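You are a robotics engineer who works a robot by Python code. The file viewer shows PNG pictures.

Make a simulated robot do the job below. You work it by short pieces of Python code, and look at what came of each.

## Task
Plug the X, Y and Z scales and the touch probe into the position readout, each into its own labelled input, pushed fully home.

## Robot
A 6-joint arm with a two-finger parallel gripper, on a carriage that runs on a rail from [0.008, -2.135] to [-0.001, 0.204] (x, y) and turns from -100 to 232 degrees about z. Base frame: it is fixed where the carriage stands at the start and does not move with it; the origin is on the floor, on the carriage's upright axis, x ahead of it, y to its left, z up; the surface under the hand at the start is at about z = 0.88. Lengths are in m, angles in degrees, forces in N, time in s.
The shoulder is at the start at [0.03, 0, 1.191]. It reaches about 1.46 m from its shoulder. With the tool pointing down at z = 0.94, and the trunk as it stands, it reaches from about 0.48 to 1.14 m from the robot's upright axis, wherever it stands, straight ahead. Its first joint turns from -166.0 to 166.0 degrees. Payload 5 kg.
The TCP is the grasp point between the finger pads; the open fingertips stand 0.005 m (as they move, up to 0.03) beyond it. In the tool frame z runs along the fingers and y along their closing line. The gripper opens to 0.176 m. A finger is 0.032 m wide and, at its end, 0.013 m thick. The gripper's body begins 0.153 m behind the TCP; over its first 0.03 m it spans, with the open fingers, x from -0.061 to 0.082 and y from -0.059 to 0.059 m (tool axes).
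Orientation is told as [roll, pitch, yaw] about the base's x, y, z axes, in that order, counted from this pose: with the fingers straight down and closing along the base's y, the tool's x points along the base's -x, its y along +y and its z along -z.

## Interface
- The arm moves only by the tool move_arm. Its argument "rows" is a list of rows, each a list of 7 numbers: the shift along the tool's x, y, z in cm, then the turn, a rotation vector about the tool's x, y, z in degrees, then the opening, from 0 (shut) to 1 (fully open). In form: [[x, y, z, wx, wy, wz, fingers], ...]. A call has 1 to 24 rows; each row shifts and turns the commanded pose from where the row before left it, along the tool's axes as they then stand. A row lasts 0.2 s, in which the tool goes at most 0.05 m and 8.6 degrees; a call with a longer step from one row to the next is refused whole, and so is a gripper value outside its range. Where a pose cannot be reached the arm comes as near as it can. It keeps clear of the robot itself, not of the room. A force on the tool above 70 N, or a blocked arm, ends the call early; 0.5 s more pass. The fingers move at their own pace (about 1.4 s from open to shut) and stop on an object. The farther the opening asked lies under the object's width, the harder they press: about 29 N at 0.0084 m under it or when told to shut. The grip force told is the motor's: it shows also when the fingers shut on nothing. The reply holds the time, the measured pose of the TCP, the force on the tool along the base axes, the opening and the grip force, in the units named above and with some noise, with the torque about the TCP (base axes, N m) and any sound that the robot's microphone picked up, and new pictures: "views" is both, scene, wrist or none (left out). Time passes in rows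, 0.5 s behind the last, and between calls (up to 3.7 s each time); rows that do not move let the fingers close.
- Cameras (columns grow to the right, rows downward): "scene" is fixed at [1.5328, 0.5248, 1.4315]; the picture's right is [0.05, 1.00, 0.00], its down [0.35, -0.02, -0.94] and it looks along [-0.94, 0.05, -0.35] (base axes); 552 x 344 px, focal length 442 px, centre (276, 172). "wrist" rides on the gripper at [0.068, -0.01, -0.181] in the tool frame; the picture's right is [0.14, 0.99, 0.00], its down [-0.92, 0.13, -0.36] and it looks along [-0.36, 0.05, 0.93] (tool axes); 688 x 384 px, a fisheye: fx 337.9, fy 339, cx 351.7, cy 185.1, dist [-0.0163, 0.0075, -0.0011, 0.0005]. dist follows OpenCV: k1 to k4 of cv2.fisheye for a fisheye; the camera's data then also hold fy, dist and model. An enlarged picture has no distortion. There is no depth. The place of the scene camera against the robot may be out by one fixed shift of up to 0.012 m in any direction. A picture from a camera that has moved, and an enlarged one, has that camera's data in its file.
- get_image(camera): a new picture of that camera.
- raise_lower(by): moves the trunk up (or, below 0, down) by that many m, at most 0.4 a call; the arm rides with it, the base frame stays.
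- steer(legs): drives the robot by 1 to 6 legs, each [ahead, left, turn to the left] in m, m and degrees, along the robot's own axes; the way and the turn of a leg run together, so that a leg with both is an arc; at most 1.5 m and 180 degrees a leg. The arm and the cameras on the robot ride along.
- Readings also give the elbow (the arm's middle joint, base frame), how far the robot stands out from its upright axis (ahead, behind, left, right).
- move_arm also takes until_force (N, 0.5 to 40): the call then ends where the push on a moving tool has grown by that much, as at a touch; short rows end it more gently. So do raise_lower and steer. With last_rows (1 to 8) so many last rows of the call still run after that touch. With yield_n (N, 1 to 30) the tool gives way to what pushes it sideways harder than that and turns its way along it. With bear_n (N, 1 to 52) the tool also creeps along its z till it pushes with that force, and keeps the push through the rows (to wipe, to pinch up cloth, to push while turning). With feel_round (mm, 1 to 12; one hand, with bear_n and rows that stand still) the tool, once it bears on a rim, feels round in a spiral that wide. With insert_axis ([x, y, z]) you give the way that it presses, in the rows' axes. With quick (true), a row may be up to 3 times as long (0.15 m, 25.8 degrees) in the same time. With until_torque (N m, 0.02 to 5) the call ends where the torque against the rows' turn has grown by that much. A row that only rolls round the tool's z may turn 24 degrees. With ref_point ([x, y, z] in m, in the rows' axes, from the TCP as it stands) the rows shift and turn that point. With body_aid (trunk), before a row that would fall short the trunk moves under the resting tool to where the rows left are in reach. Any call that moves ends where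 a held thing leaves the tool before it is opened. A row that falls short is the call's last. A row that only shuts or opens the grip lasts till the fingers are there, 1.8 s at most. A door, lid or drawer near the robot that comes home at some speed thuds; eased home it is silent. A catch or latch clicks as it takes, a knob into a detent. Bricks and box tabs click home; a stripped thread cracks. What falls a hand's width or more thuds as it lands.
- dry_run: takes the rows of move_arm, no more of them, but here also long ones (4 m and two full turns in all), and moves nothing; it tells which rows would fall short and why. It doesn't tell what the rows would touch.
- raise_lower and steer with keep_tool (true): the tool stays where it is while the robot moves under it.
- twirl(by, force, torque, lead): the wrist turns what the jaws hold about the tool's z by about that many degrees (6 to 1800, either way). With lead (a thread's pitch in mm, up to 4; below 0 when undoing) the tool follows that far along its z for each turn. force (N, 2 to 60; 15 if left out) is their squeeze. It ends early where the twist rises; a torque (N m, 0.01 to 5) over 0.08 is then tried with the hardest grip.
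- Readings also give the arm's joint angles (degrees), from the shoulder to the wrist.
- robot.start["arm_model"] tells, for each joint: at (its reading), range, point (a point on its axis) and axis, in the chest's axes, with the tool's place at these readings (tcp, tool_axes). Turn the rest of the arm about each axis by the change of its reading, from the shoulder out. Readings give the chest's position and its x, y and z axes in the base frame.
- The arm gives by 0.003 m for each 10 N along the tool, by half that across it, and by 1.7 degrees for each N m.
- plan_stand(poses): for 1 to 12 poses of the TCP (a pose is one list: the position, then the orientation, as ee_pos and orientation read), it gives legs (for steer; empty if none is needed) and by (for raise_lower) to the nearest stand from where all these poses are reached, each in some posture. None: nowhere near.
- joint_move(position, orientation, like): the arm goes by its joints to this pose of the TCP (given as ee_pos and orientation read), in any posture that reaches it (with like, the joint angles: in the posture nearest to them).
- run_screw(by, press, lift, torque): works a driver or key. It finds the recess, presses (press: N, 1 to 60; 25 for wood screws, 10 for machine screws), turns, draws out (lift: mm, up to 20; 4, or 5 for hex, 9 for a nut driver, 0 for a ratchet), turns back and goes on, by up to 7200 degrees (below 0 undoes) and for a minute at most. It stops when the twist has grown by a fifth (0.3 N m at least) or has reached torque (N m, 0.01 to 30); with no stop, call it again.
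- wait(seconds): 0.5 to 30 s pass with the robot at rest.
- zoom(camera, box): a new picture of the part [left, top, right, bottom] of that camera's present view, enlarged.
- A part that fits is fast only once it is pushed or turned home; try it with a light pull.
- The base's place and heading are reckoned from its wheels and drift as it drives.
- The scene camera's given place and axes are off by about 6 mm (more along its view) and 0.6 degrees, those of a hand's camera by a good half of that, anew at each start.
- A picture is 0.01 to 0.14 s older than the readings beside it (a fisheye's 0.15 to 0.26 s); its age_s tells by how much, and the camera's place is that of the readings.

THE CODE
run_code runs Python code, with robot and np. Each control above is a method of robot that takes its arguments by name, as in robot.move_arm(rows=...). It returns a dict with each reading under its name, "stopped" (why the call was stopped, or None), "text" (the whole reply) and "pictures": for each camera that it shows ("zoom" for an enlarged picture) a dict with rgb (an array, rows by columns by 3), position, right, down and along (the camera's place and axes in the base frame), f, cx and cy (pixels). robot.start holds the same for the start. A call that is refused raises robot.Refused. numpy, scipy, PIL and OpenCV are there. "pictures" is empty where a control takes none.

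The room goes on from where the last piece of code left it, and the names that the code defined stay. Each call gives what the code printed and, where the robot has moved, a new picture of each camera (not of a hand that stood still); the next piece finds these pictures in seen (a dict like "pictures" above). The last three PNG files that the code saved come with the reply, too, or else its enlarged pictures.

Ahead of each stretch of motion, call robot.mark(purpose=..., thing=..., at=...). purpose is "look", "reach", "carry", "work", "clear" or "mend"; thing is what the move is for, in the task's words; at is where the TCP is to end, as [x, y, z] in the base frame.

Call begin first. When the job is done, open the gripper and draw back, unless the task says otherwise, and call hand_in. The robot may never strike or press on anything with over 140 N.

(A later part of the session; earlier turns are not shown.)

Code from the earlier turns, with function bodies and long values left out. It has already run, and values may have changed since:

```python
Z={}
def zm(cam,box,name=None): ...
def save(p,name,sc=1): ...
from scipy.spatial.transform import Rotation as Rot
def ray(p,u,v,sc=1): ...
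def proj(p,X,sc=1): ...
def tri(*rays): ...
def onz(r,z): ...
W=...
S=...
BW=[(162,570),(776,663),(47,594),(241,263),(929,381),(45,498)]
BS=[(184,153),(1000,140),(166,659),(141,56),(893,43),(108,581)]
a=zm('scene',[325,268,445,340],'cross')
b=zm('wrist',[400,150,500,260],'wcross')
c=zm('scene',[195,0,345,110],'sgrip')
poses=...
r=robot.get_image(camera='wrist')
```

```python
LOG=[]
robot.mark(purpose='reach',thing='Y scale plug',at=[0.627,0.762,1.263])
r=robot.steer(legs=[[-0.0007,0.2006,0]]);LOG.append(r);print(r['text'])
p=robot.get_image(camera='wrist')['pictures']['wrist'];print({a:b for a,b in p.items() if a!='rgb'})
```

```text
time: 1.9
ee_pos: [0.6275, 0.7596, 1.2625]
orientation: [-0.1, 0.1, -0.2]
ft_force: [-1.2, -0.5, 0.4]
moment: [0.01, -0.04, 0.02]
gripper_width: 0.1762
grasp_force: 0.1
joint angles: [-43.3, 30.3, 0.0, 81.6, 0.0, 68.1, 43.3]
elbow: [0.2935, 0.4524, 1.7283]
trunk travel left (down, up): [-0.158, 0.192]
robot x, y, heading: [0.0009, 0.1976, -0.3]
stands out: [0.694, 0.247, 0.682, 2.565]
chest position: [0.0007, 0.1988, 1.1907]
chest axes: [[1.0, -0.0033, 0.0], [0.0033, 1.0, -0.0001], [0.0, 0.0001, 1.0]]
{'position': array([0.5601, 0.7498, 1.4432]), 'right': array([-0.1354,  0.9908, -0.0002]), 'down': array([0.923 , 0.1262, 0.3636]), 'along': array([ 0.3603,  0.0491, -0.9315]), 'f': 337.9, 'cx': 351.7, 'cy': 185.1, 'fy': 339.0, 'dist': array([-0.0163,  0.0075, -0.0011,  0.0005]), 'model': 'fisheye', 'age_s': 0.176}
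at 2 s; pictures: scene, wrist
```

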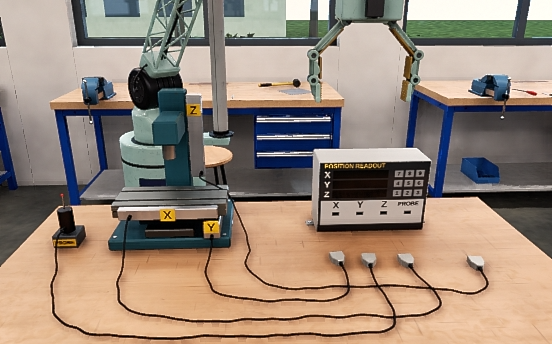

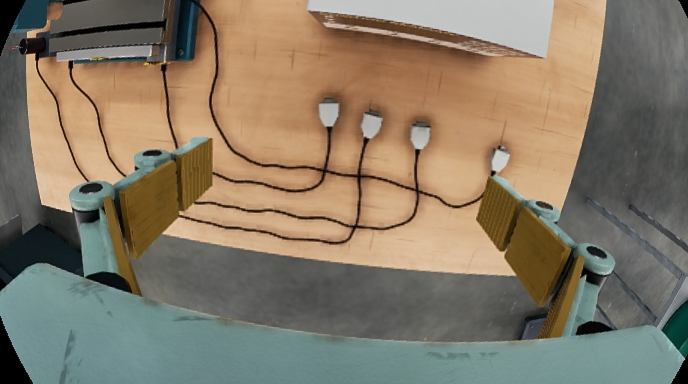

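```python
a=zm('wrist',[312,85,392,150],'w1p12'); b=zm('wrist',[402,105,520,190],'w1p34'); c=zm('wrist',[300,0,560,70],'w1box')
zm('wrist',[300,0,430,60],'w1faceL');zm('wrist',[420,0,560,70],'w1faceR')
zm('wrist',[140,120,240,240],'w1fingL');zm('wrist',[460,160,570,280],'w1fingR');zm('scene',[295,0,445,110],'s1grip')
save(a,'a.png',1.5);save(b,'b.png',1.5);save(c,'c.png',1.5)
```

```text
at 2 s; pictures: a.png, b.png, c.png
```

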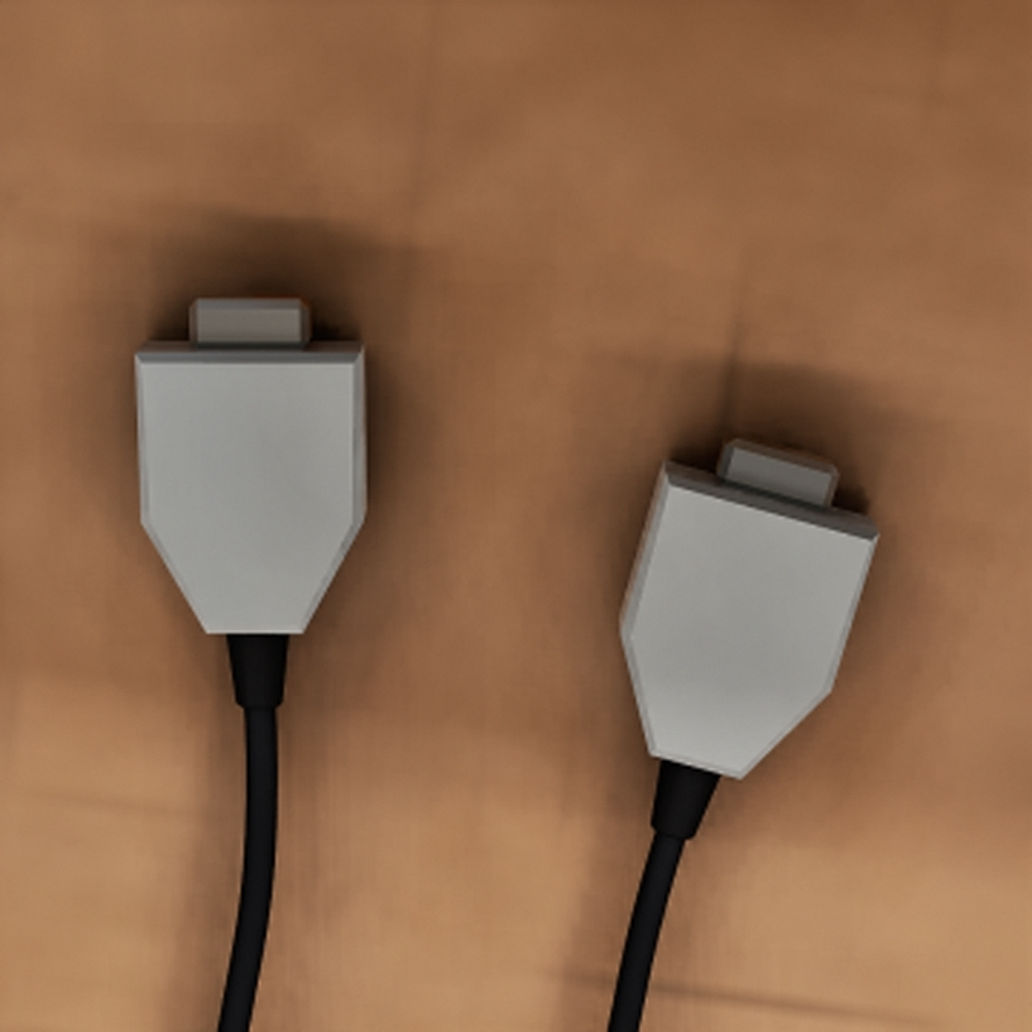

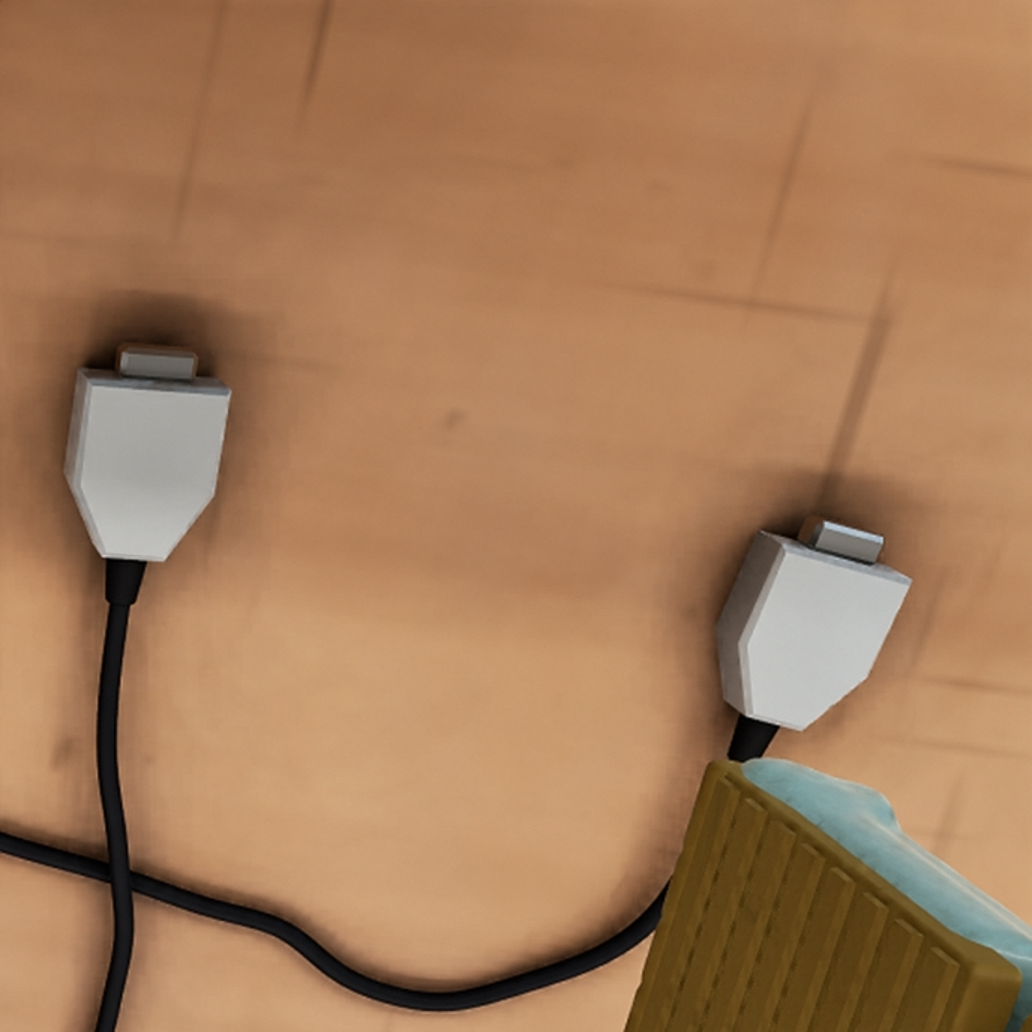

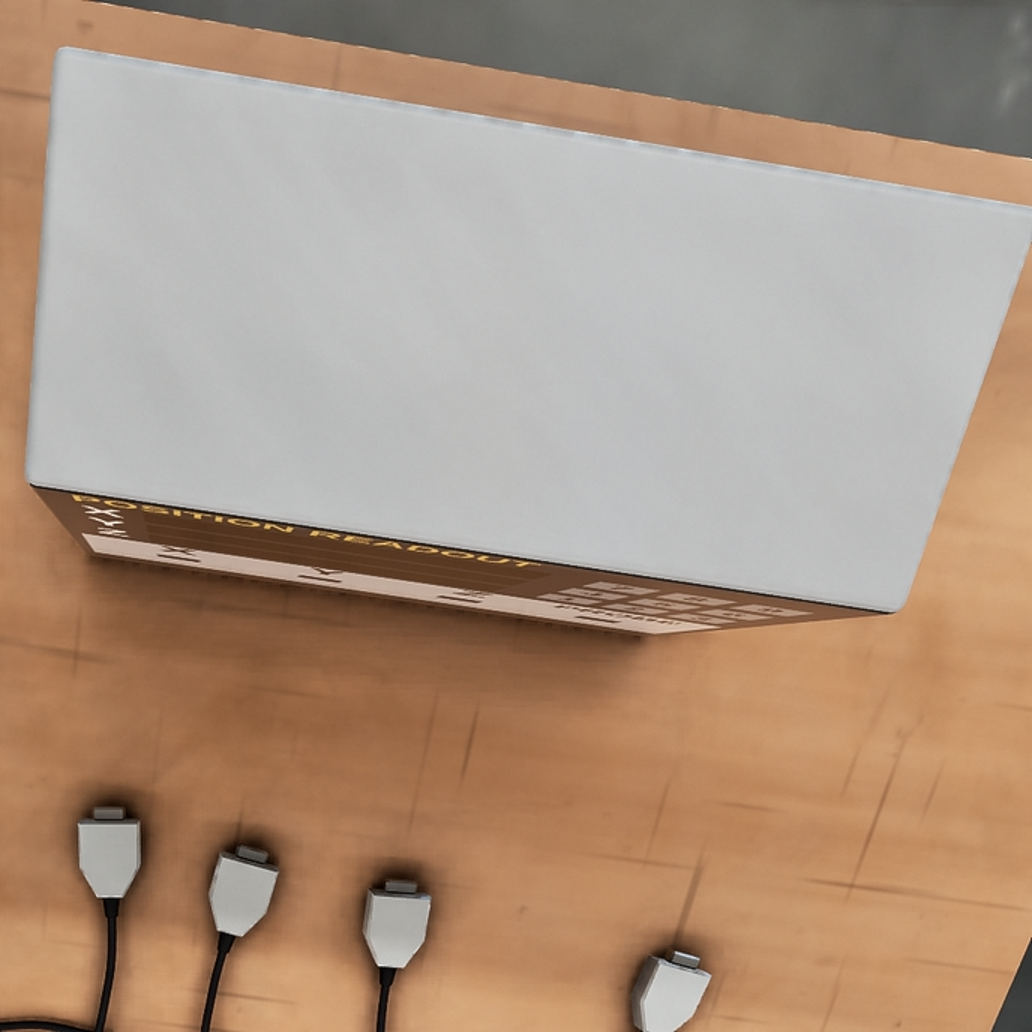

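```python
R0=np.diag([-1.,1,-1])
def Rof(yaw,pitch=0,roll=0): return Rot.from_euler('xyz',[roll,pitch,yaw],degrees=True).as_matrix()@R0
cmd={'p':np.array([0.628,0.7595,1.2626]),'R':Rof(-0.15),'g':1.0}
def mkrows(poses):
    p,R=cmd['p'].copy(),cmd['R'].copy();rows=[]
    for (q,Q,g) in poses:
        rows.append([*(R.T@(np.array(q)-p)*100),*Rot.from_matrix(R.T@Q).as_rotvec(degrees=True),g]);p,R=np.array(q),Q
    return [[float(x) for x in r] for r in rows]
def brief(r):
    print({k:r.get(k) for k in('time','stopped','ee_pos','orientation','ft_force','moment','gripper_width','grasp_force')})
    for l in r['text'].split('\n'):
        if not l.startswith(('time','ee_pos','orient','ft_force:','moment','gripper_w','grasp_f','elbow','trunk tr','robot x','stands','chest')): print('  ',l)
def go(poses,**kw):
    r=robot.move_arm(rows=mkrows(poses),**kw)
    cmd['p'],cmd['R'],cmd['g']=np.array(poses[-1][0],float),poses[-1][1],poses[-1][2]
    r['cmd']=(cmd['p'].copy(),cmd['R'].copy());LOG.append(r);brief(r);print('cmd',cmd['p'])
    return r
def prof(n,ramp=2):
    v=np.minimum(1,np.minimum(np.arange(1,n+1),np.arange(n,0,-1))/(ramp+1));return np.cumsum(v)/v.sum()
GO=0.048/0.176
p0=cmd['p'].copy();p1=np.array([0.654,0.716,0.985])
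v=np.array([.55,.85]+[1]*20+[.85,.55]);ss=np.cumsum(v)/v.sum()
poses=[]
for s in ss:
    sx=1-(1-s)**2
    q=p0+(p1-p0)*np.array([sx,sx,s])
    poses.append((q,Rof(-0.15+188.15*s),1+(GO-1)*min(1,s/0.5)))
print(np.abs(np.array(mkrows(poses))).max(0))
d=robot.dry_run(rows=mkrows(poses));print(d['text'])
```

```text
[0.1896 0.3842 1.2175 0.     0.     8.2522 0.9649]
every row is in reach
at 2 s; pictures: scene, wrist
```

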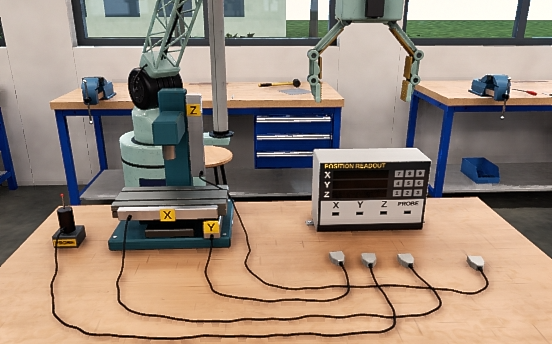

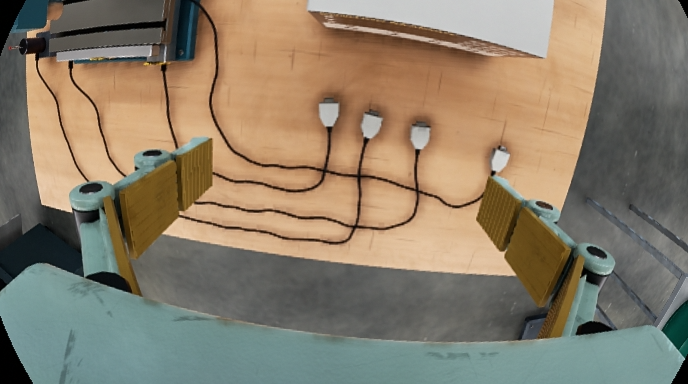

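```python
robot.mark(purpose='reach',thing='Y scale plug',at=[float(x) for x in p1])
r=go(poses)
p=robot.get_image(camera='wrist')['pictures']['wrist'];print({a:b for a,b in p.items() if a!='rgb'})
```

```text
{'time': 7.2, 'stopped': None, 'ee_pos': [0.653, 0.7158, 0.9836], 'orientation': [0.1, -0.1, -172.0], 'ft_force': [-0.3, 0.8, 0.0], 'moment': [-0.02, 0.02, -0.01], 'gripper_width': 0.0481, 'grasp_force': 0.1}
   joint angles: [-39.8, 42.0, 0.0, 96.9, 0.0, 41.1, -148.5]
   joints allow a turn about the tool's z of: [320.0, -20.0]
cmd [0.654 0.716 0.985]
{'position': array([0.7209, 0.7362, 1.1648]), 'right': array([ 0.2754, -0.9614,  0.0018]), 'down': array([-0.8955, -0.2558,  0.3641]), 'along': array([-0.3496, -0.1018, -0.9313]), 'f': 337.9, 'cx': 351.7, 'cy': 185.1, 'fy': 339.0, 'dist': array([-0.0163,  0.0075, -0.0011,  0.0005]), 'model': 'fisheye', 'age_s': 0.174}
at 7 s; pictures: scene, wrist
```

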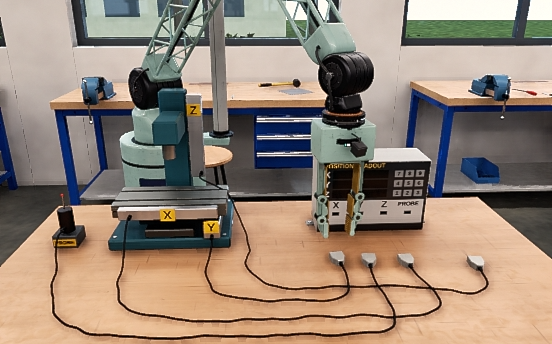

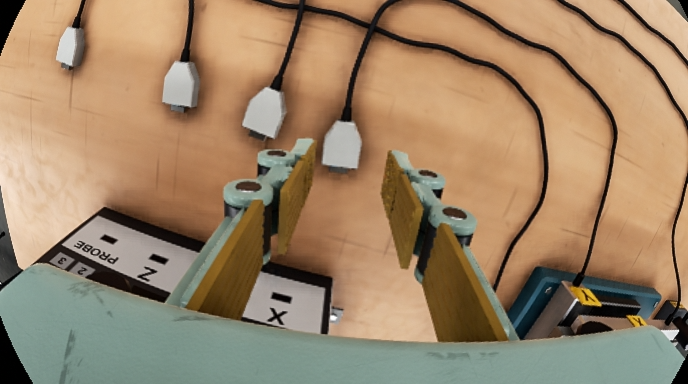

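```python
a=zm('wrist',[285,105,425,225],'w2p1'); b=zm('wrist',[150,45,300,155],'w2p23'); c=zm('scene',[305,205,385,272],'s2')
zm('wrist',[45,15,100,80],'w2p4');zm('wrist',[250,255,350,340],'w2X');zm('wrist',[55,200,200,300],'w2ZP');zm('scene',[290,110,400,245],'s2grip')
save(a,'a.png',1.5);save(b,'b.png',1.5);save(c,'c.png',2)
```

```text
at 7 s; pictures: a.png, b.png, c.png
```

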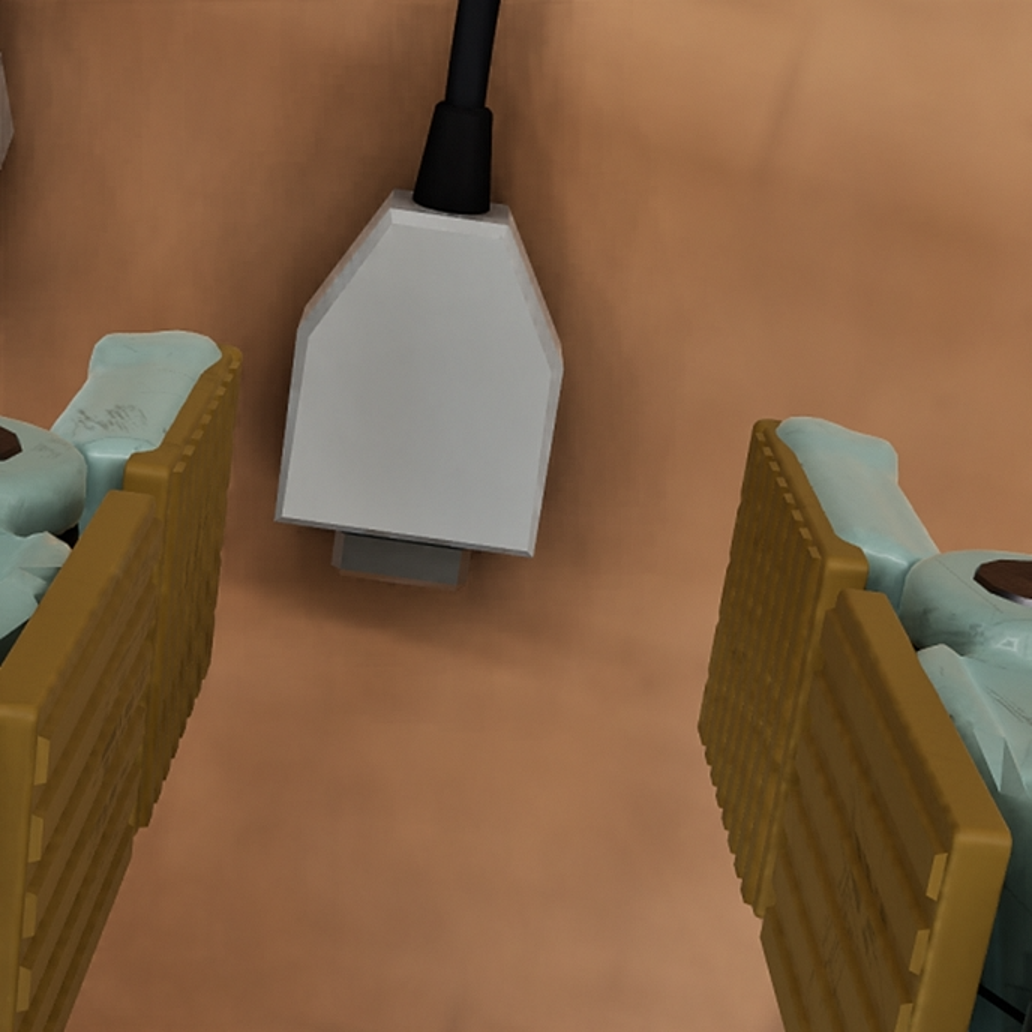

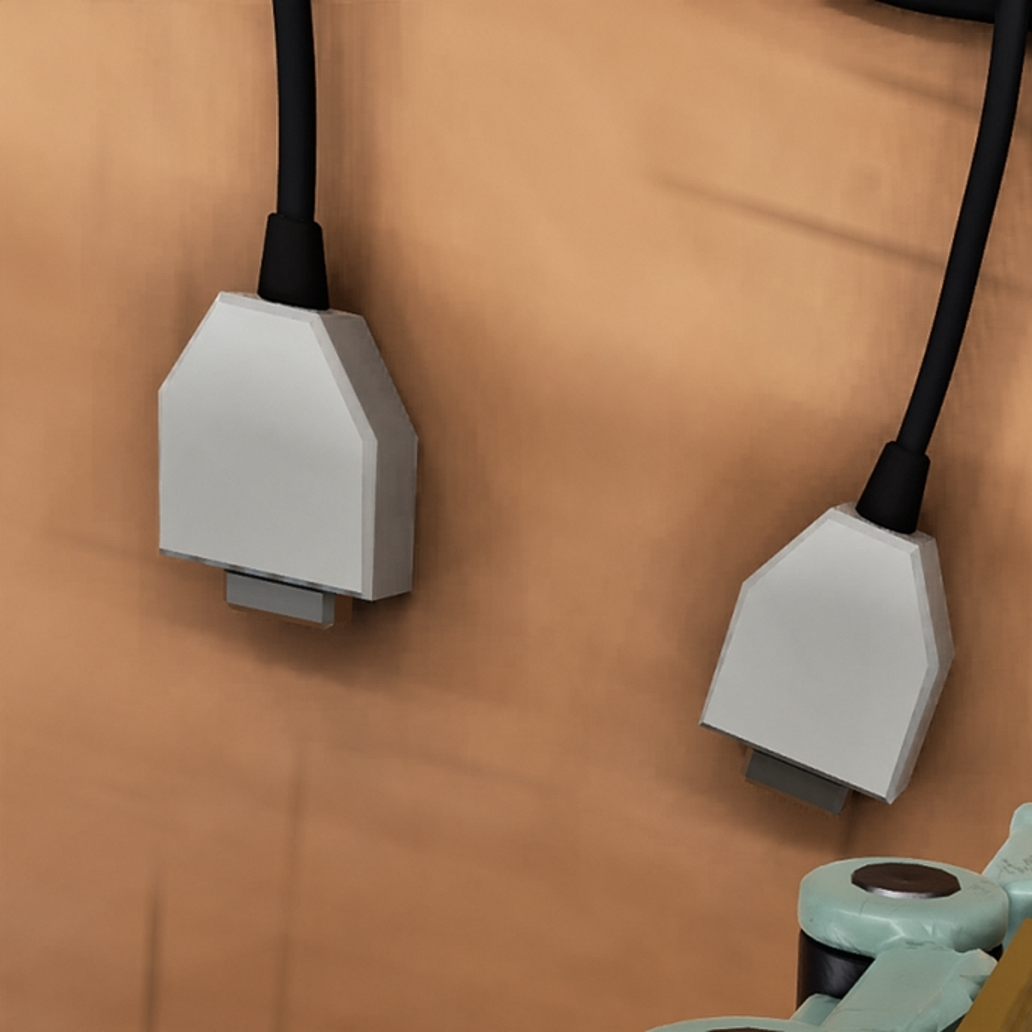

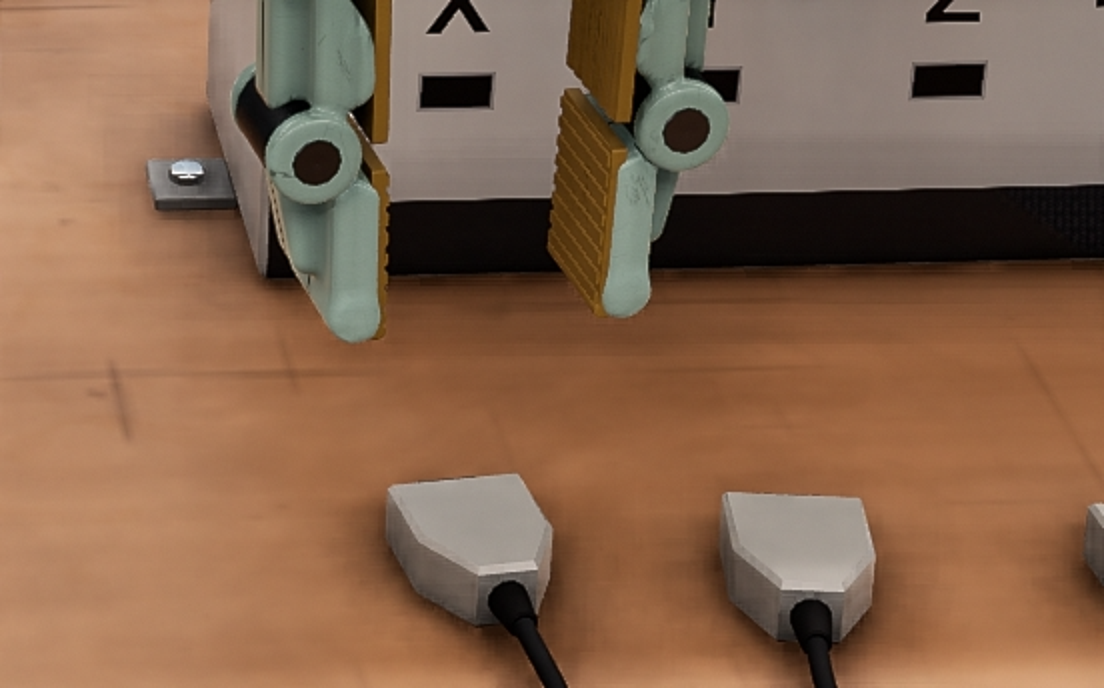

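```python
save(Z['w2p4'],'a.png',1.5);save(Z['w2X'],'b.png',1.5);save(Z['w2ZP'],'c.png',1.5)
for k in ('w2p1','w2p23','w2p4','w2X','w2ZP'): print(k,{a:b for a,b in Z[k].items() if a!='rgb'})
```

```text
w2p1 {'position': array([0.7209, 0.7362, 1.1648]), 'right': array([ 0.2754, -0.9614,  0.0018]), 'down': array([-0.8955, -0.2558,  0.3641]), 'along': array([-0.3496, -0.1018, -0.9313]), 'f': 1602.4, 'cx': 327.0, 'cy': 444.1, 'age_s': 0.174}
w2p23 {'position': array([0.7209, 0.7362, 1.1648]), 'right': array([ 0.2754, -0.9614,  0.0018]), 'down': array([-0.8955, -0.2558,  0.3641]), 'along': array([-0.3496, -0.1018, -0.9313]), 'f': 1180.9, 'cx': 870.4, 'cy': 698.2, 'age_s': 0.174}
w2p4 {'position': array([0.7209, 0.7362, 1.1648]), 'right': array([ 0.2754, -0.9614,  0.0018]), 'down': array([-0.8955, -0.2558,  0.3641]), 'along': array([-0.3496, -0.1018, -0.9313]), 'f': 1274.8, 'cx': 1931.7, 'cy': 1136.6, 'age_s': 0.174}
w2X {'position': array([0.7209, 0.7362, 1.1648]), 'right': array([ 0.2754, -0.9614,  0.0018]), 'down': array([-0.8955, -0.2558,  0.3641]), 'along': array([-0.3496, -0.1018, -0.9313]), 'f': 2072.6, 'cx': 698.0, 'cy': -402.9, 'age_s': 0.174}
w2ZP {'position': array([0.7209, 0.7362, 1.1648]), 'right': array([ 0.2754, -0.9614,  0.0018]), 'down': array([-0.8955, -0.2558,  0.3641]), 'along': array([-0.3496, -0.1018, -0.9313]), 'f': 838.7, 'cx': 1093.7, 'cy': 112.8, 'age_s': 0.174}
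at 7 s; pictures: a.png, b.png, c.png
```

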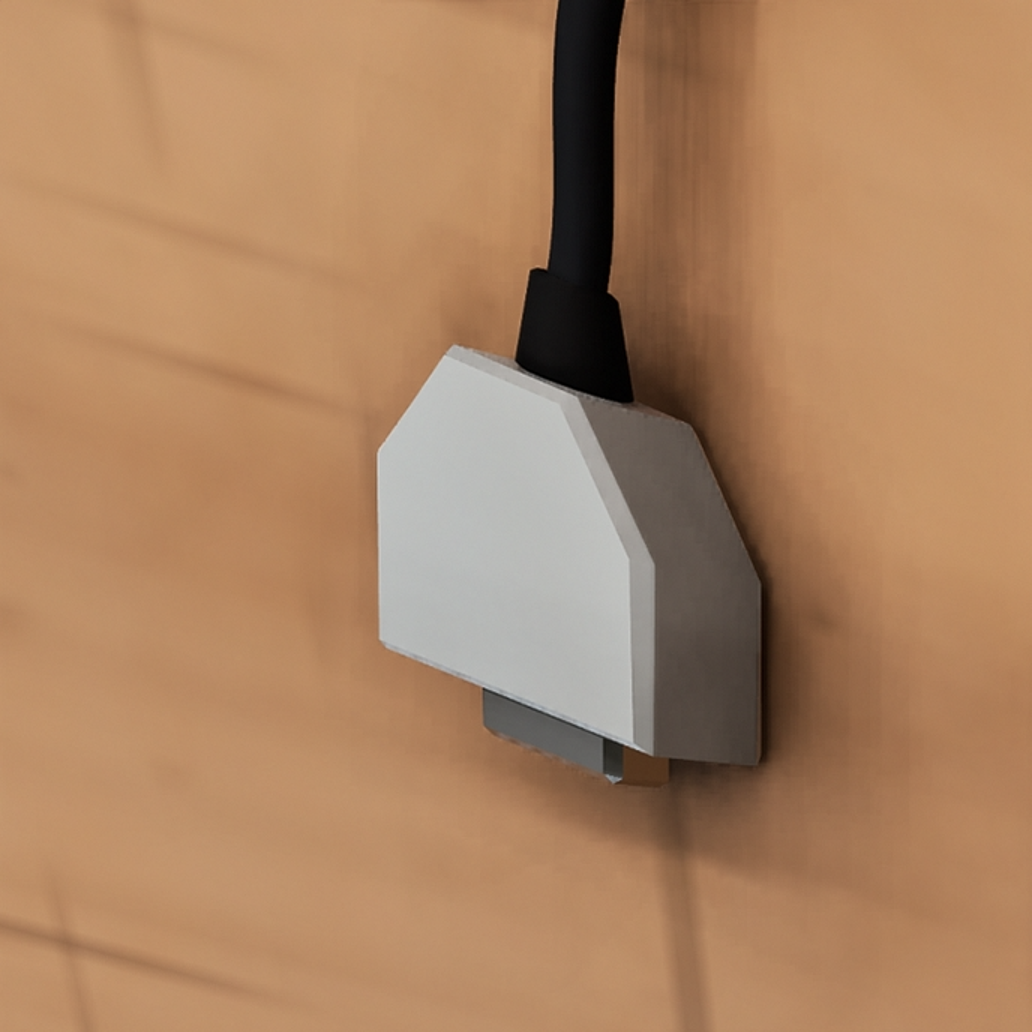

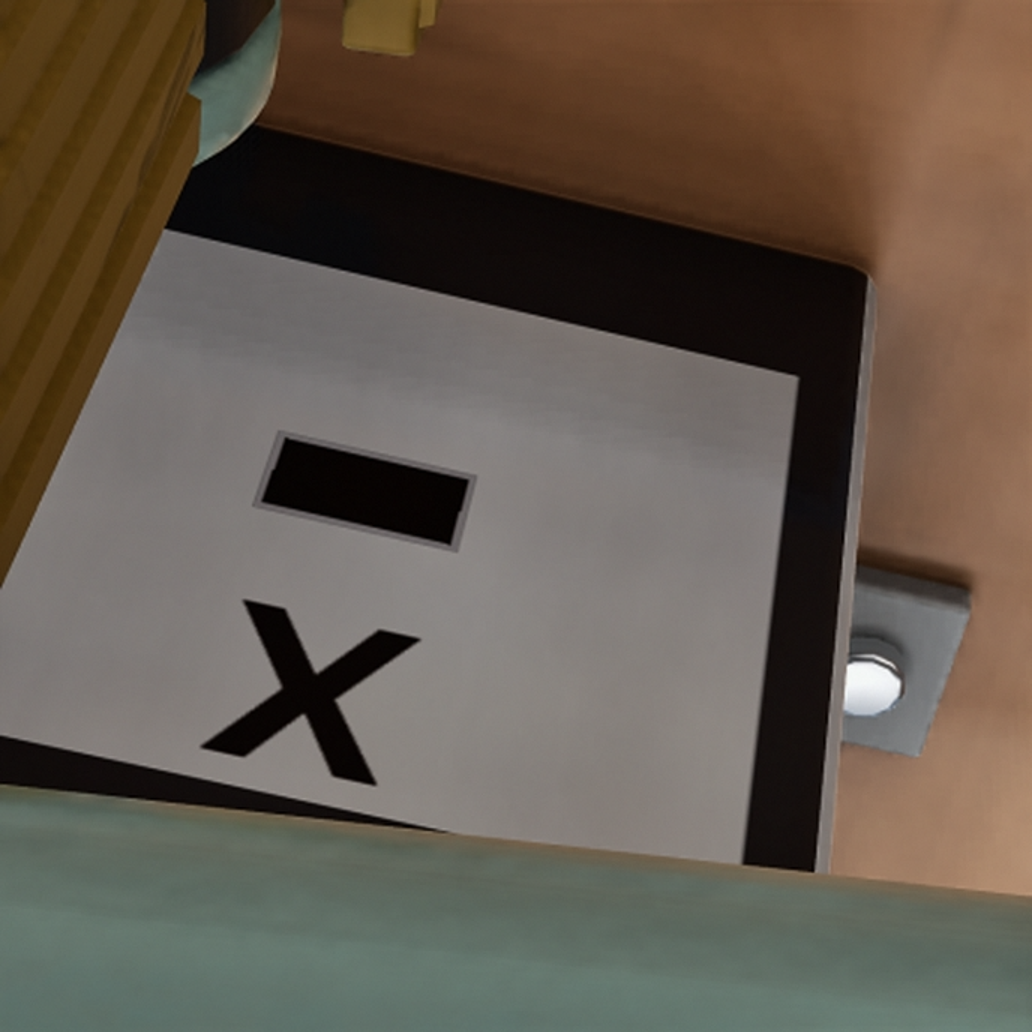

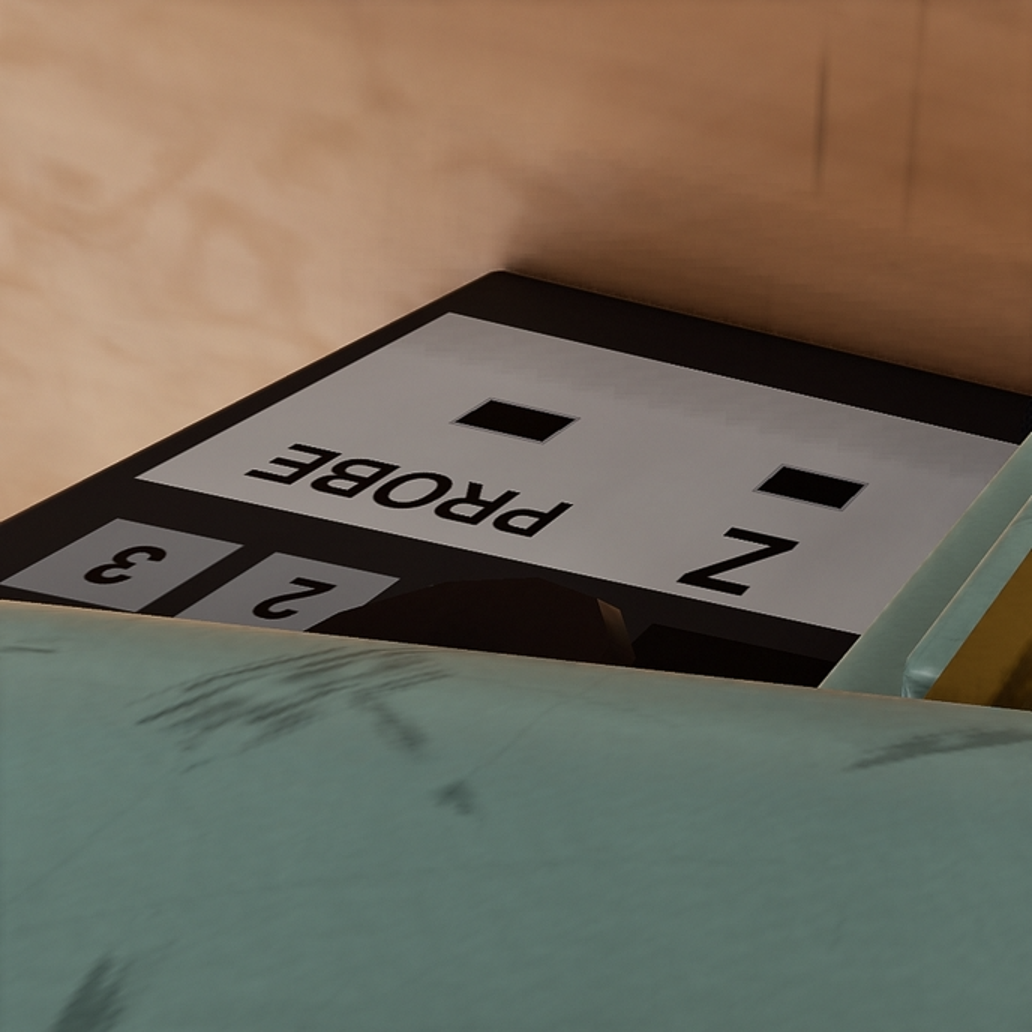

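```python
from scipy.optimize import least_squares
def camR(p): return Rot.from_matrix(np.stack([p['right'],p['down'],p['along']],1)).as_matrix()
# nominal mount from the readings
Ms=[];ts=[]
for rr,p in ((robot.start,Z['wp12']),(LOG[0],Z['w1p12']),(LOG[1],Z['w2p1'])):
    o=rr['orientation'];R=Rof(o[2],o[1],o[0]);Ms.append(R.T@camR(p));ts.append(R.T@(p['position']-rr['ee_pos']))
print(np.array(ts));print([Rot.from_matrix(m).as_rotvec(degrees=True) for m in Ms])
Mn=Rot.from_matrix(Ms).mean().as_matrix();tn=np.mean(ts,0)
def toolpose(p):
    R=camR(p)@Mn.T;return p['position']-R@tn,R
def rv(v): return Rot.from_rotvec(v,degrees=True).as_matrix()
PR={} # name:(init,sigma)
PR['s_t']=(np.zeros(3),.008);PR['s_r']=(np.zeros(3),.6);PR['w_t']=(np.zeros(3),.003);PR['w_r']=(np.zeros(3),.35)
PR['s_f']=(np.zeros(1),.003);PR['w_f']=(np.zeros(1),.003)
def addview(v,st=.0006,sr=.1): PR[v+'_t']=(np.zeros(3),st);PR[v+'_r']=(np.zeros(3),sr)
addview('v0',.003,.25);addview('v1');addview('v2')
for k,(x,y,a) in {1:(.6355,.7137,8),2:(.646,.7885,-8),3:(.652,.870,3),4:(.669,1.029,-9)}.items(): PR['P%d'%k]=(np.array([x,y,a/100]),1)
PR['ztop']=(np.array([.9]),1);PR['shape']=(np.array([.0143,.0235,.038,.0063]),.01)
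PR['box']=(np.array([.513,.8275,.939,0]),1);PR['sock']=(np.array([.062,.0085,.0043]),.01)
PR['panel']=(np.array([.133,-.034,.036]),.1);PR['boxtop']=(np.array([.139,.139]),.1)
PR['fing']=(np.array([.015,.0005,.03,-.012]),.01)
def plugpt(Q,i):
    w,m,L,b=Q['shape'];return np.array([[.0012,-w,0],[.0012,w,0],[m,-w,0],[m,w,0],[L,-b,0],[L,b,0]][i])
def boxT(Q): return np.array(Q['box'][:3]),rv([0,0,Q['box'][3]*100])
VP={'v0':Z['wp12'],'v1':Z['w1p12'],'v2':Z['w2p1']}
def toolT(Q,v):
    p,R=toolpose(VP[v]);return p+Q[v+'_t'],rv(Q[v+'_r'])@R
def point(Q,key):
    t=key[0]
    if t=='P':
        x,y,a=Q['P%s'%key[1]];return np.array([x,y,Q['ztop'][0]])+rv([0,0,a*100])@plugpt(Q,key[2])
    o,R=boxT(Q)
    if t=='S':
        d,w,h=Q['sock'];return o+R@np.array([0,(key[1]-1.5)*d+key[2]*w,key[3]*h])
    if t=='W': return o+R@np.array([0,key[1]*Q['panel'][0],Q['panel'][1 if key[2]<0 else 2]])
    if t=='T': return o+R@np.array([0,key[1]*Q['boxtop'][0],Q['boxtop'][1]])
    if t=='F':
        _,v,g,sx,sy,top=key;p,R=toolT(Q,v);a,b,z0,z1=Q['fing'];return p+R@np.array([sx*a,sy*(g/2+b),z1 if top else z0])
def camQ(Q,p,v):
    if v=='s': R=camR(p)@rv(Q['s_r']);o=p['position']+Q['s_t'];f=p['f']*(1+Q['s_f'][0])
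    else:
        tp,tR=toolT(Q,v) if v in VP and v+'_t' in Q else toolpose(p)
        R=tR@Mn@rv(Q['w_r']);o=tp+tR@(tn+Q['w_t']);f=p['f']*(1+Q['w_f'][0])
    return dict(position=o,right=R[:,0],down=R[:,1],along=R[:,2],f=f,cx=p['cx'],cy=p['cy'],rgb=p['rgb'])
OBS=[]
def ob(img,v,sc,key,uv,sig=1.0): OBS.append((img,v,key,np.array(uv)/sc,sig))
for k in W:
    for i in range(6): ob(W[k][0],'v0',1.5,('P',k,i),W[k][1][i]);ob(S[k][0],'s',2,('P',k,i),S[k][1][i])
for k,(img,v,pts) in [(1,('w1p12','v1',[(148,362),(353,363),(152,519),(353,518),(211,631),(298,631)])),
 (2,('w1p12','v1',[(672,483),(873,543),(631,636),(826,689),(656,753),(739,776)])),
 (3,('w1p34','v1',[(91,386),(229,395),(81,480),(212,489),(107,554),(163,558)])),
 (4,('w1p34','v1',[(785,553),(910,586),(748,644),(867,677),(751,712),(803,728)])),
 (1,('w2p1','v2',[(528,552),(287,517),(552,371),(309,337),(497,238),(391,223)])),
 (2,('w2p23','v2',[(886,797),(703,722),(928,670),(748,589),(910,551),(833,517)])),
 (3,('w2p23','v2',[(361,594),(160,549),(362,441),(161,392),(309,324),(219,303)])),
 (4,('w2p4','v2',[(633,743),(380,639),(629,560),(379,452),(559,405),(447,356)]))]:
    for i in range(6): ob(img,v,1.5,('P',k,i),pts[i])
# sockets: dark rectangle corners (sy,sz)
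C=[(-1,1),(1,1),(1,-1),(-1,-1)]
for img,v,sc,k,pts in [('sock12','s',2,0,[(220,376),(365,373),(360,439),(215,441)]),('sock12','s',2,1,[(731,365),(876,362),(870,428),(725,430)]),
  ('sock34','s',2,2,[(178,353),(323,350),(315,416),(170,419)]),('sock34','s',2,3,[(683,342),(827,339),(818,404),(674,407)]),
  ('w2X','v2',1.5,0,[(452,545),(260,502),(285,437),(470,479)]),('w2ZP','v2',1.5,2,[(839,509),(758,490),(783,466),(863,484)]),('w2ZP','v2',1.5,3,[(541,441),(456,422),(492,400),(574,419)])]:
    for c,uv in zip(C,pts): ob(img,v,sc,('S',k,*c),uv,.7)
for k,uv in enumerate([(178,558),(320,579),(461,599),(600,620)]): ob('w1box','v1',1.5,('S',k,0,0),uv)
for k,uv in enumerate([(241,536),(448,567),(658,599),(868,630)]): ob('w0_face','v0',1.5,('S',k,0,0),uv)
for c,uv in zip(C,[(192,434),(946,418),(924,588),(186,606)]): ob('sbox','s',2,('W',*c),uv,.6)
ob('w2X','v2',1.5,('W',-1,-1),(799,377));ob('w2ZP','v2',1.5,('W',1,-1),(449,312));ob('w2ZP','v2',1.5,('W',1,1),(134,477))
ob('sock34','s',2,('W',1,1),(1100,93));ob('sock34','s',2,('W',1,-1),(1038,588))
for img,v,sc,a,b in [('sbox','s',2,(184,153),(1000,140)),('wbox','v0',1.5,(162,570),(776,663)),('w1box','v1',1.5,(30,484),(898,613))]:
    ob(img,v,sc,('T',-1),a,2);ob(img,v,sc,('T',1),b,2)
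g=.0481
for key,uv in [((1,-1,0),(241,349)),((1,1,0),(755,421)),((-1,1,0),(697,727))]: ob('w2p1','v2',1.5,('F','v2',g,*key),uv,3)
for key,uv in [((1,1,0),(386,338)),((1,1,1),(388,172)),((1,-1,0),(596,316)),((-1,-1,0),(547,248)),((1,-1,1),(613,152)),((-1,-1,1),(562,91))]: ob('s2','s',2,('F','v2',g,*key),uv,1.5)
Q={}
def solve(verbose=True):
    global Q,SD
    names=list(PR);x0=np.concatenate([Q.get(n,PR[n][0]) for n in names]);idx=np.cumsum([0]+[len(PR[n][0]) for n in names])
    un=lambda x:{n:x[idx[i]:idx[i+1]] for i,n in enumerate(names)}
    def f(x):
        q=un(x);cc={};res=[]
        for img,v,key,uv,sig in OBS:
            if img not in cc: cc[img]=camQ(q,Z[img],v)
            res.append((proj(cc[img],point(q,key))-uv)/sig)
        return np.concatenate(res+[(q[n]-PR[n][0])/PR[n][1] for n in names])
    s=least_squares(f,x0,x_scale='jac',max_nfev=15);Q=un(s.x);SD=un(np.sqrt(np.diag(np.linalg.inv(s.jac.T@s.jac))))
    e=s.fun[:2*len(OBS)].reshape(-1,2);print('rms',np.sqrt((e**2).mean()))
    for o,r_ in zip(OBS,e):
        if np.abs(r_).max()>2.2: print(' out',o[0],o[2],r_)
    if verbose:
        for n in names: print(n,Q[n],SD[n])
solve()
```

```text
[[ 0.0686 -0.0086 -0.1806]
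 [ 0.0677 -0.0104 -0.1806]
 [ 0.0698 -0.0104 -0.1813]]
[array([-17.4516, -15.2609,  81.1385]), array([-17.682 , -15.2684,  81.0032]), array([-17.4802, -15.1769,  81.0102])]
rms 1.059807679478023
 out sp12 ('P', 1, 2) [-1.2559 -2.2774]
 out wp12 ('P', 1, 4) [ 2.9916 -0.767 ]
 out wp34 ('P', 3, 4) [ 3.7514 -0.5436]
 out wp34 ('P', 4, 0) [1.1996 3.9042]
 out w1p12 ('P', 1, 0) [-2.4031  0.3808]
 out w1p12 ('P', 1, 2) [-1.2459  2.2276]
 out w1p12 ('P', 1, 3) [1.7623 2.7348]
 out w1p12 ('P', 1, 5) [ 1.0915 -2.2299]
 out w1p34 ('P', 3, 0) [ 2.4865 -1.1306]
 out w1p34 ('P', 3, 2) [-0.7795  2.7182]
 out w1p34 ('P', 3, 3) [-0.8861  3.8311]
 out w1p34 ('P', 4, 0) [ 2.5318 -0.9679]
 out w2p1 ('P', 1, 4) [ 3.4195 -1.0398]
 out w2p23 ('P', 2, 0) [-2.4102 -0.0412]
 out w2p23 ('P', 3, 3) [-0.0365  2.5202]
 out w0_face ('S', 3, 0, 0) [-2.3508 -0.8949]
s_t [0.0196 0.0034 0.0007] [0.004  0.0036 0.0032]
s_r [ 0.0521  0.0891 -0.0805] [0.1024 0.2066 0.0802]
w_t [ 0.0028  0.0023 -0.0011] [0.0006 0.0005 0.0026]
w_r [ 0.17   -0.2925 -0.0805] [0.0943 0.1105 0.2009]
s_f [-0.0013] [0.0027]
w_f [-0.0022] [0.0021]
v0_t [-0.001  -0.0006 -0.0022] [0.0012 0.0008 0.0011]
v0_r [ 0.2469  0.0424 -0.0748] [0.1122 0.1551 0.0746]
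v1_t [ 0.     -0.0005 -0.0003] [0.0005 0.0005 0.0006]
v1_r [-0.0673  0.0795 -0.0735] [0.0802 0.0882 0.0696]
v2_t [-0.0001  0.0005  0.0003] [0.0005 0.0005 0.0006]
v2_r [0.0141 0.0997 0.0656] [0.0803 0.0917 0.0694]
P1 [0.6322 0.7206 0.0781] [0.0005 0.0005 0.0025]
P2 [ 0.6431  0.7979 -0.0783] [0.0006 0.0006 0.0026]
P3 [0.6493 0.8815 0.0304] [0.0008 0.0008 0.0028]
P4 [ 0.6682  1.0444 -0.0781] [0.0013 0.0012 0.0027]
ztop [0.888] [0.0029]
shape [0.0148 0.0237 0.039  0.0064] [0.0001 0.0001 0.0001 0.    ]
box [0.5078 0.8378 0.9274 0.0018] [0.0008 0.0008 0.0029 0.0022]
sock [0.0641 0.0091 0.0045] [0.0002 0.     0.    ]
panel [ 0.1363 -0.0306  0.0372] [0.0005 0.0002 0.0002]
boxtop [0.1428 0.1428] [0.0007 0.0009]
fing [ 0.0158  0.0005  0.0362 -0.0042] [0.0003 0.0002 0.0028 0.0027]
at 7 s; pictures: none, as the robot has not moved
```

```python
PR['fing']=(np.array([.016,.0003,.0295,-.011]),np.array([.0005,.0005,.0005,.01]))
PR['s_f']=(np.zeros(1),.001);PR['w_f']=(np.zeros(1),.001)
solve()
cq=lambda n,v:camQ(Q,Z[n],v)
tp,tR=toolT(Q,'v2');print('tool',tp)
X,e=tri(ray(cq('w2p23','v2'),907,880,1.5),ray(cq('s2','s'),685,130,2));print('knuckle cap',tR.T@(X-tp),e)
def toplug(k,X):
    x,y,a=Q['P%s'%k];return rv([0,0,a*100]).T@(X-np.array([x,y,Q['ztop'][0]]))*1000
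for nm,a,b in [('front low',(758,765),(396,341)),('front up',(653,754),(411,257)),('mid up',(653,562),(470,350)),('mid low',(761,584),(457,438)),('back up',(580,398),(587,424)),('back low',(691,424),(574,512))]:
    X,e=tri(ray(cq('w2p4','v2'),*a,1.5),ray(cq('sp4','s'),*b,2));print(nm,toplug(4,X),e)
a=zm('wrist',[210,130,480,290],'w2fing');save(a,'a.png',1.5);save(Z['s2grip'],'b.png',2)
```

```text
rms 1.0617404690107388
 out sp12 ('P', 1, 2) [-1.2311 -2.2837]
 out wp12 ('P', 1, 4) [ 2.9707 -0.76  ]
 out wp34 ('P', 3, 4) [ 3.7722 -0.5353]
 out wp34 ('P', 4, 0) [1.1949 3.9068]
 out w1p12 ('P', 1, 0) [-2.3529  0.3814]
 out w1p12 ('P', 1, 2) [-1.206   2.2083]
 out w1p12 ('P', 1, 3) [1.7902 2.7174]
 out w1p12 ('P', 1, 4) [ 0.4739 -2.2009]
 out w1p12 ('P', 1, 5) [ 1.1187 -2.2574]
 out w1p34 ('P', 3, 0) [ 2.4466 -1.1454]
 out w1p34 ('P', 3, 2) [-0.8091  2.6982]
 out w1p34 ('P', 3, 3) [-0.9177  3.8114]
 out w1p34 ('P', 4, 0) [ 2.5367 -0.9589]
 out w2p1 ('P', 1, 4) [ 3.4707 -1.0663]
 out w2p23 ('P', 2, 0) [-2.4138 -0.0581]
 out w2p23 ('P', 3, 3) [-0.0583  2.5028]
 out w0_face ('S', 3, 0, 0) [-2.4302 -0.8816]
s_t [0.0177 0.0036 0.006 ] [0.0032 0.0035 0.0021]
s_r [ 0.0477  0.112  -0.0836] [0.1015 0.2049 0.0796]
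w_t [ 0.0027  0.0023 -0.0071] [0.0006 0.0005 0.001 ]
w_r [ 0.1604 -0.2962 -0.0795] [0.0933 0.1094 0.2003]
s_f [-0.0002] [0.001]
w_f [-0.0005] [0.0009]
v0_t [-0.0011 -0.0001 -0.0028] [0.0012 0.0008 0.001 ]
v0_r [ 0.2815  0.0471 -0.0692] [0.1101 0.1546 0.0745]
v1_t [-0.     -0.0006 -0.0004] [0.0005 0.0005 0.0006]
v1_r [-0.0674  0.1008 -0.0734] [0.0805 0.0875 0.0696]
v2_t [-0.      0.0006  0.0005] [0.0005 0.0005 0.0006]
v2_r [0.0169 0.1115 0.0644] [0.0799 0.0911 0.0694]
P1 [0.6323 0.7207 0.078 ] [0.0005 0.0005 0.0025]
P2 [ 0.6432  0.7977 -0.0784] [0.0006 0.0006 0.0026]
P3 [0.6494 0.881  0.0304] [0.0008 0.0007 0.0028]
P4 [ 0.6682  1.0435 -0.0781] [0.0013 0.0011 0.0027]
ztop [0.8946] [0.001]
shape [0.0148 0.0236 0.0388 0.0064] [0.0001 0.0001 0.0001 0.    ]
box [0.5083 0.8375 0.9339 0.0018] [0.0008 0.0008 0.001  0.0022]
sock [0.0639 0.0091 0.0045] [0.0002 0.     0.    ]
panel [ 0.1359 -0.0305  0.0372] [0.0004 0.0002 0.0002]
boxtop [0.1425 0.1425] [0.0007 0.0009]
fing [ 0.0158  0.0004  0.0297 -0.0104] [0.0002 0.0002 0.0005 0.0008]
tool [0.6542 0.7172 0.9845]
knuckle cap [ 0.0173 -0.0414 -0.015 ] [0.12, 0.12]
front low [  0.4064 -16.2142 -14.259 ] [0.12, 0.12]
front up [  0.5362 -16.0844  -1.4539] [0.08, 0.08]
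mid up [ 24.6796 -16.5078  -0.6626] [0.0, 0.0]
mid low [ 24.209  -16.1066 -13.9981] [0.17, 0.17]
back up [40.0848 -7.1066 -1.4337] [0.05, 0.05]
back low [ 40.1273  -6.8324 -14.2902] [0.19, 0.19]
at 7 s; pictures: a.png, b.png
```

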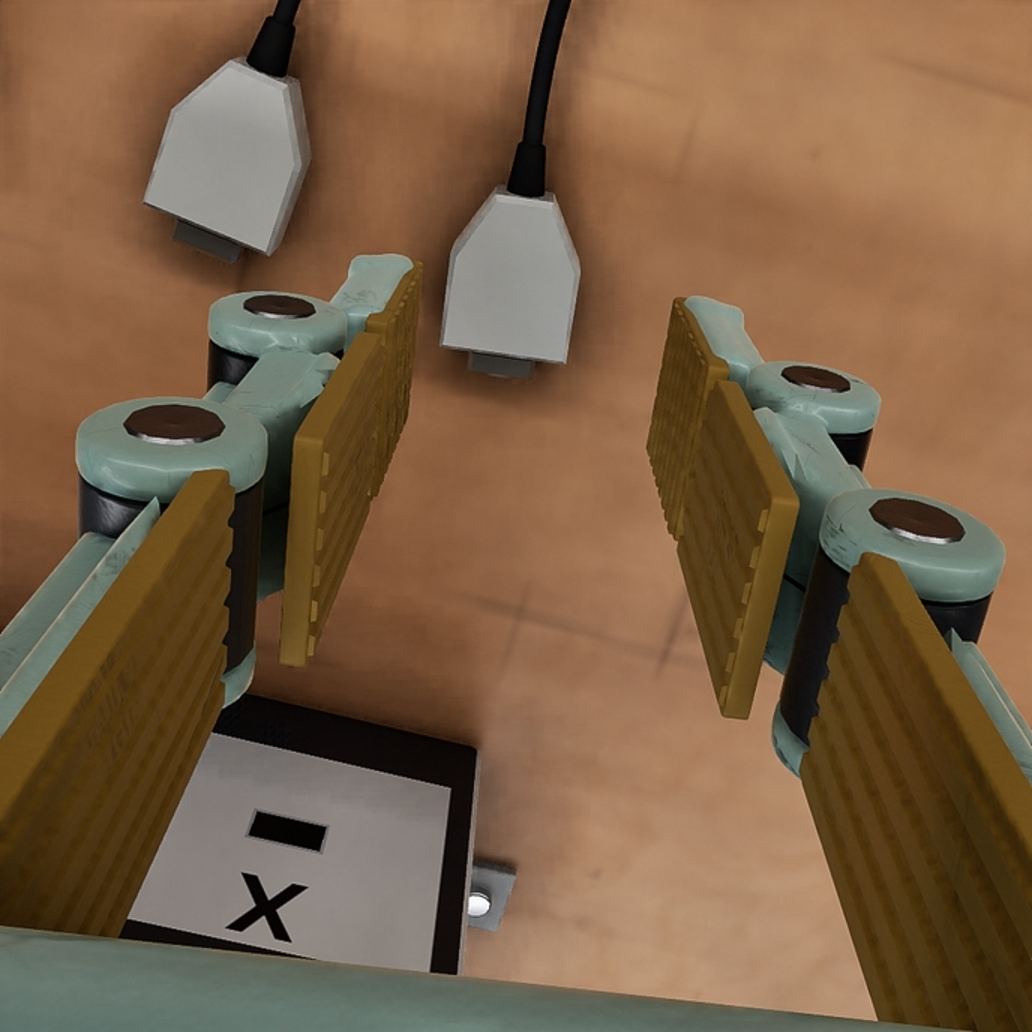

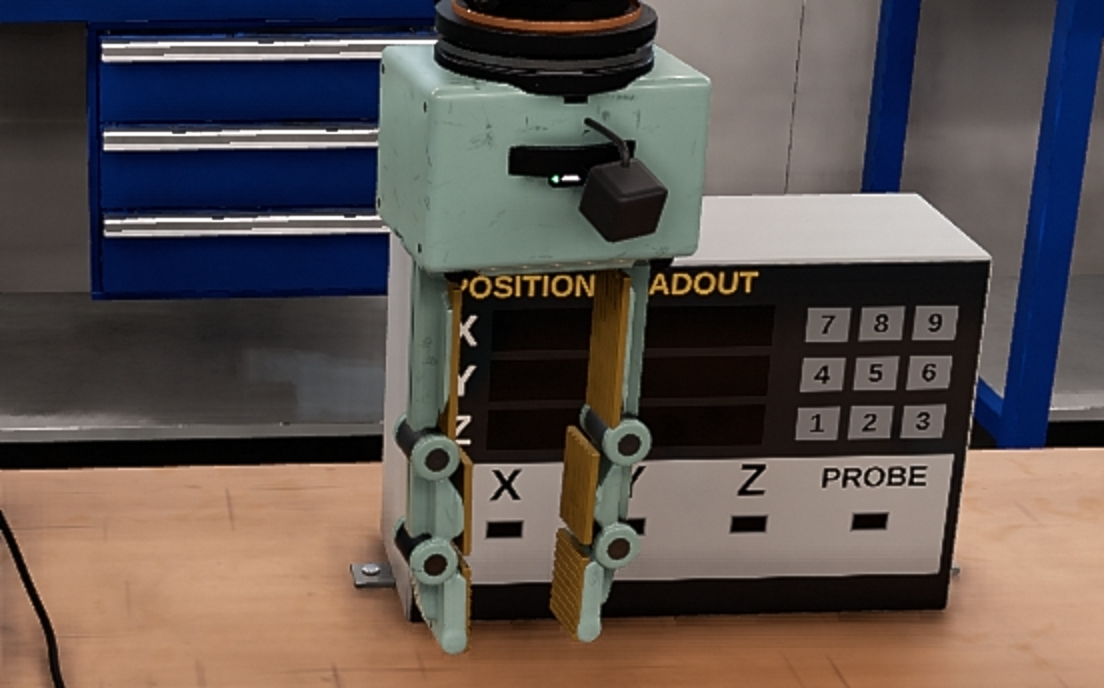

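```python
cmd['p']=tp.copy()
TILT=3.;TIP=.0297
def Rg(yaw,t=TILT): return rv([0,0,yaw])@rv([0,t,0])@Rof(180)
def grasp_pose(x,y,yaw,xg=.021,h=.0028):
    R=Rg(yaw);tip=np.array([x,y,Q['ztop'][0]-.0155+h])+rv([0,0,yaw])@np.array([xg,0,0])
    return tip-R[:,2]*TIP,R
def slerp(A,B,s): return A@Rot.from_rotvec(Rot.from_matrix(A.T@B).as_rotvec()*s).as_matrix()
x,y,a=Q['P1'];pg,Rgp=grasp_pose(x,y,a*100);print(pg)
p0,Ra=cmd['p'].copy(),cmd['R'].copy()
poses=[]
for s in [.14,.38,.62,.82,.94,1]:
    sx=min(1,s/.7);poses.append((p0+(pg-p0)*np.array([sx,sx,s]),slerp(Ra,Rgp,sx),GO))
robot.mark(purpose='reach',thing='Y scale plug',at=pg.tolist())
r=go(poses)
a=zm('wrist',[285,105,425,225],'w3p1'); c=zm('scene',[310,232,380,276],'s3')
zm('wrist',[90,30,290,170],'w3p23');zm('wrist',[230,270,350,345],'w3X')
save(a,'a.png',1.5);save(c,'c.png',2);print(toolpose(a)[0])
```

```text
[0.6547 0.7238 0.9116]
{'time': 8.9, 'stopped': None, 'ee_pos': [0.6556, 0.7232, 0.9112], 'orientation': [-0.2, -2.9, -172.3], 'ft_force': [0.1, -0.3, 0.2], 'moment': [-0.01, -0.03, 0.0], 'gripper_width': 0.0481, 'grasp_force': 0.0}
   joint angles: [-39.4, 47.8, 0.0, 95.4, 2.7, 39.2, -150.4]
   joints allow a turn about the tool's z of: [320.0, -20.0]
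cmd [0.6547 0.7238 0.9116]
[0.6546 0.7219 0.9118]
at 9 s; pictures: scene, wrist, a.png, c.png
```

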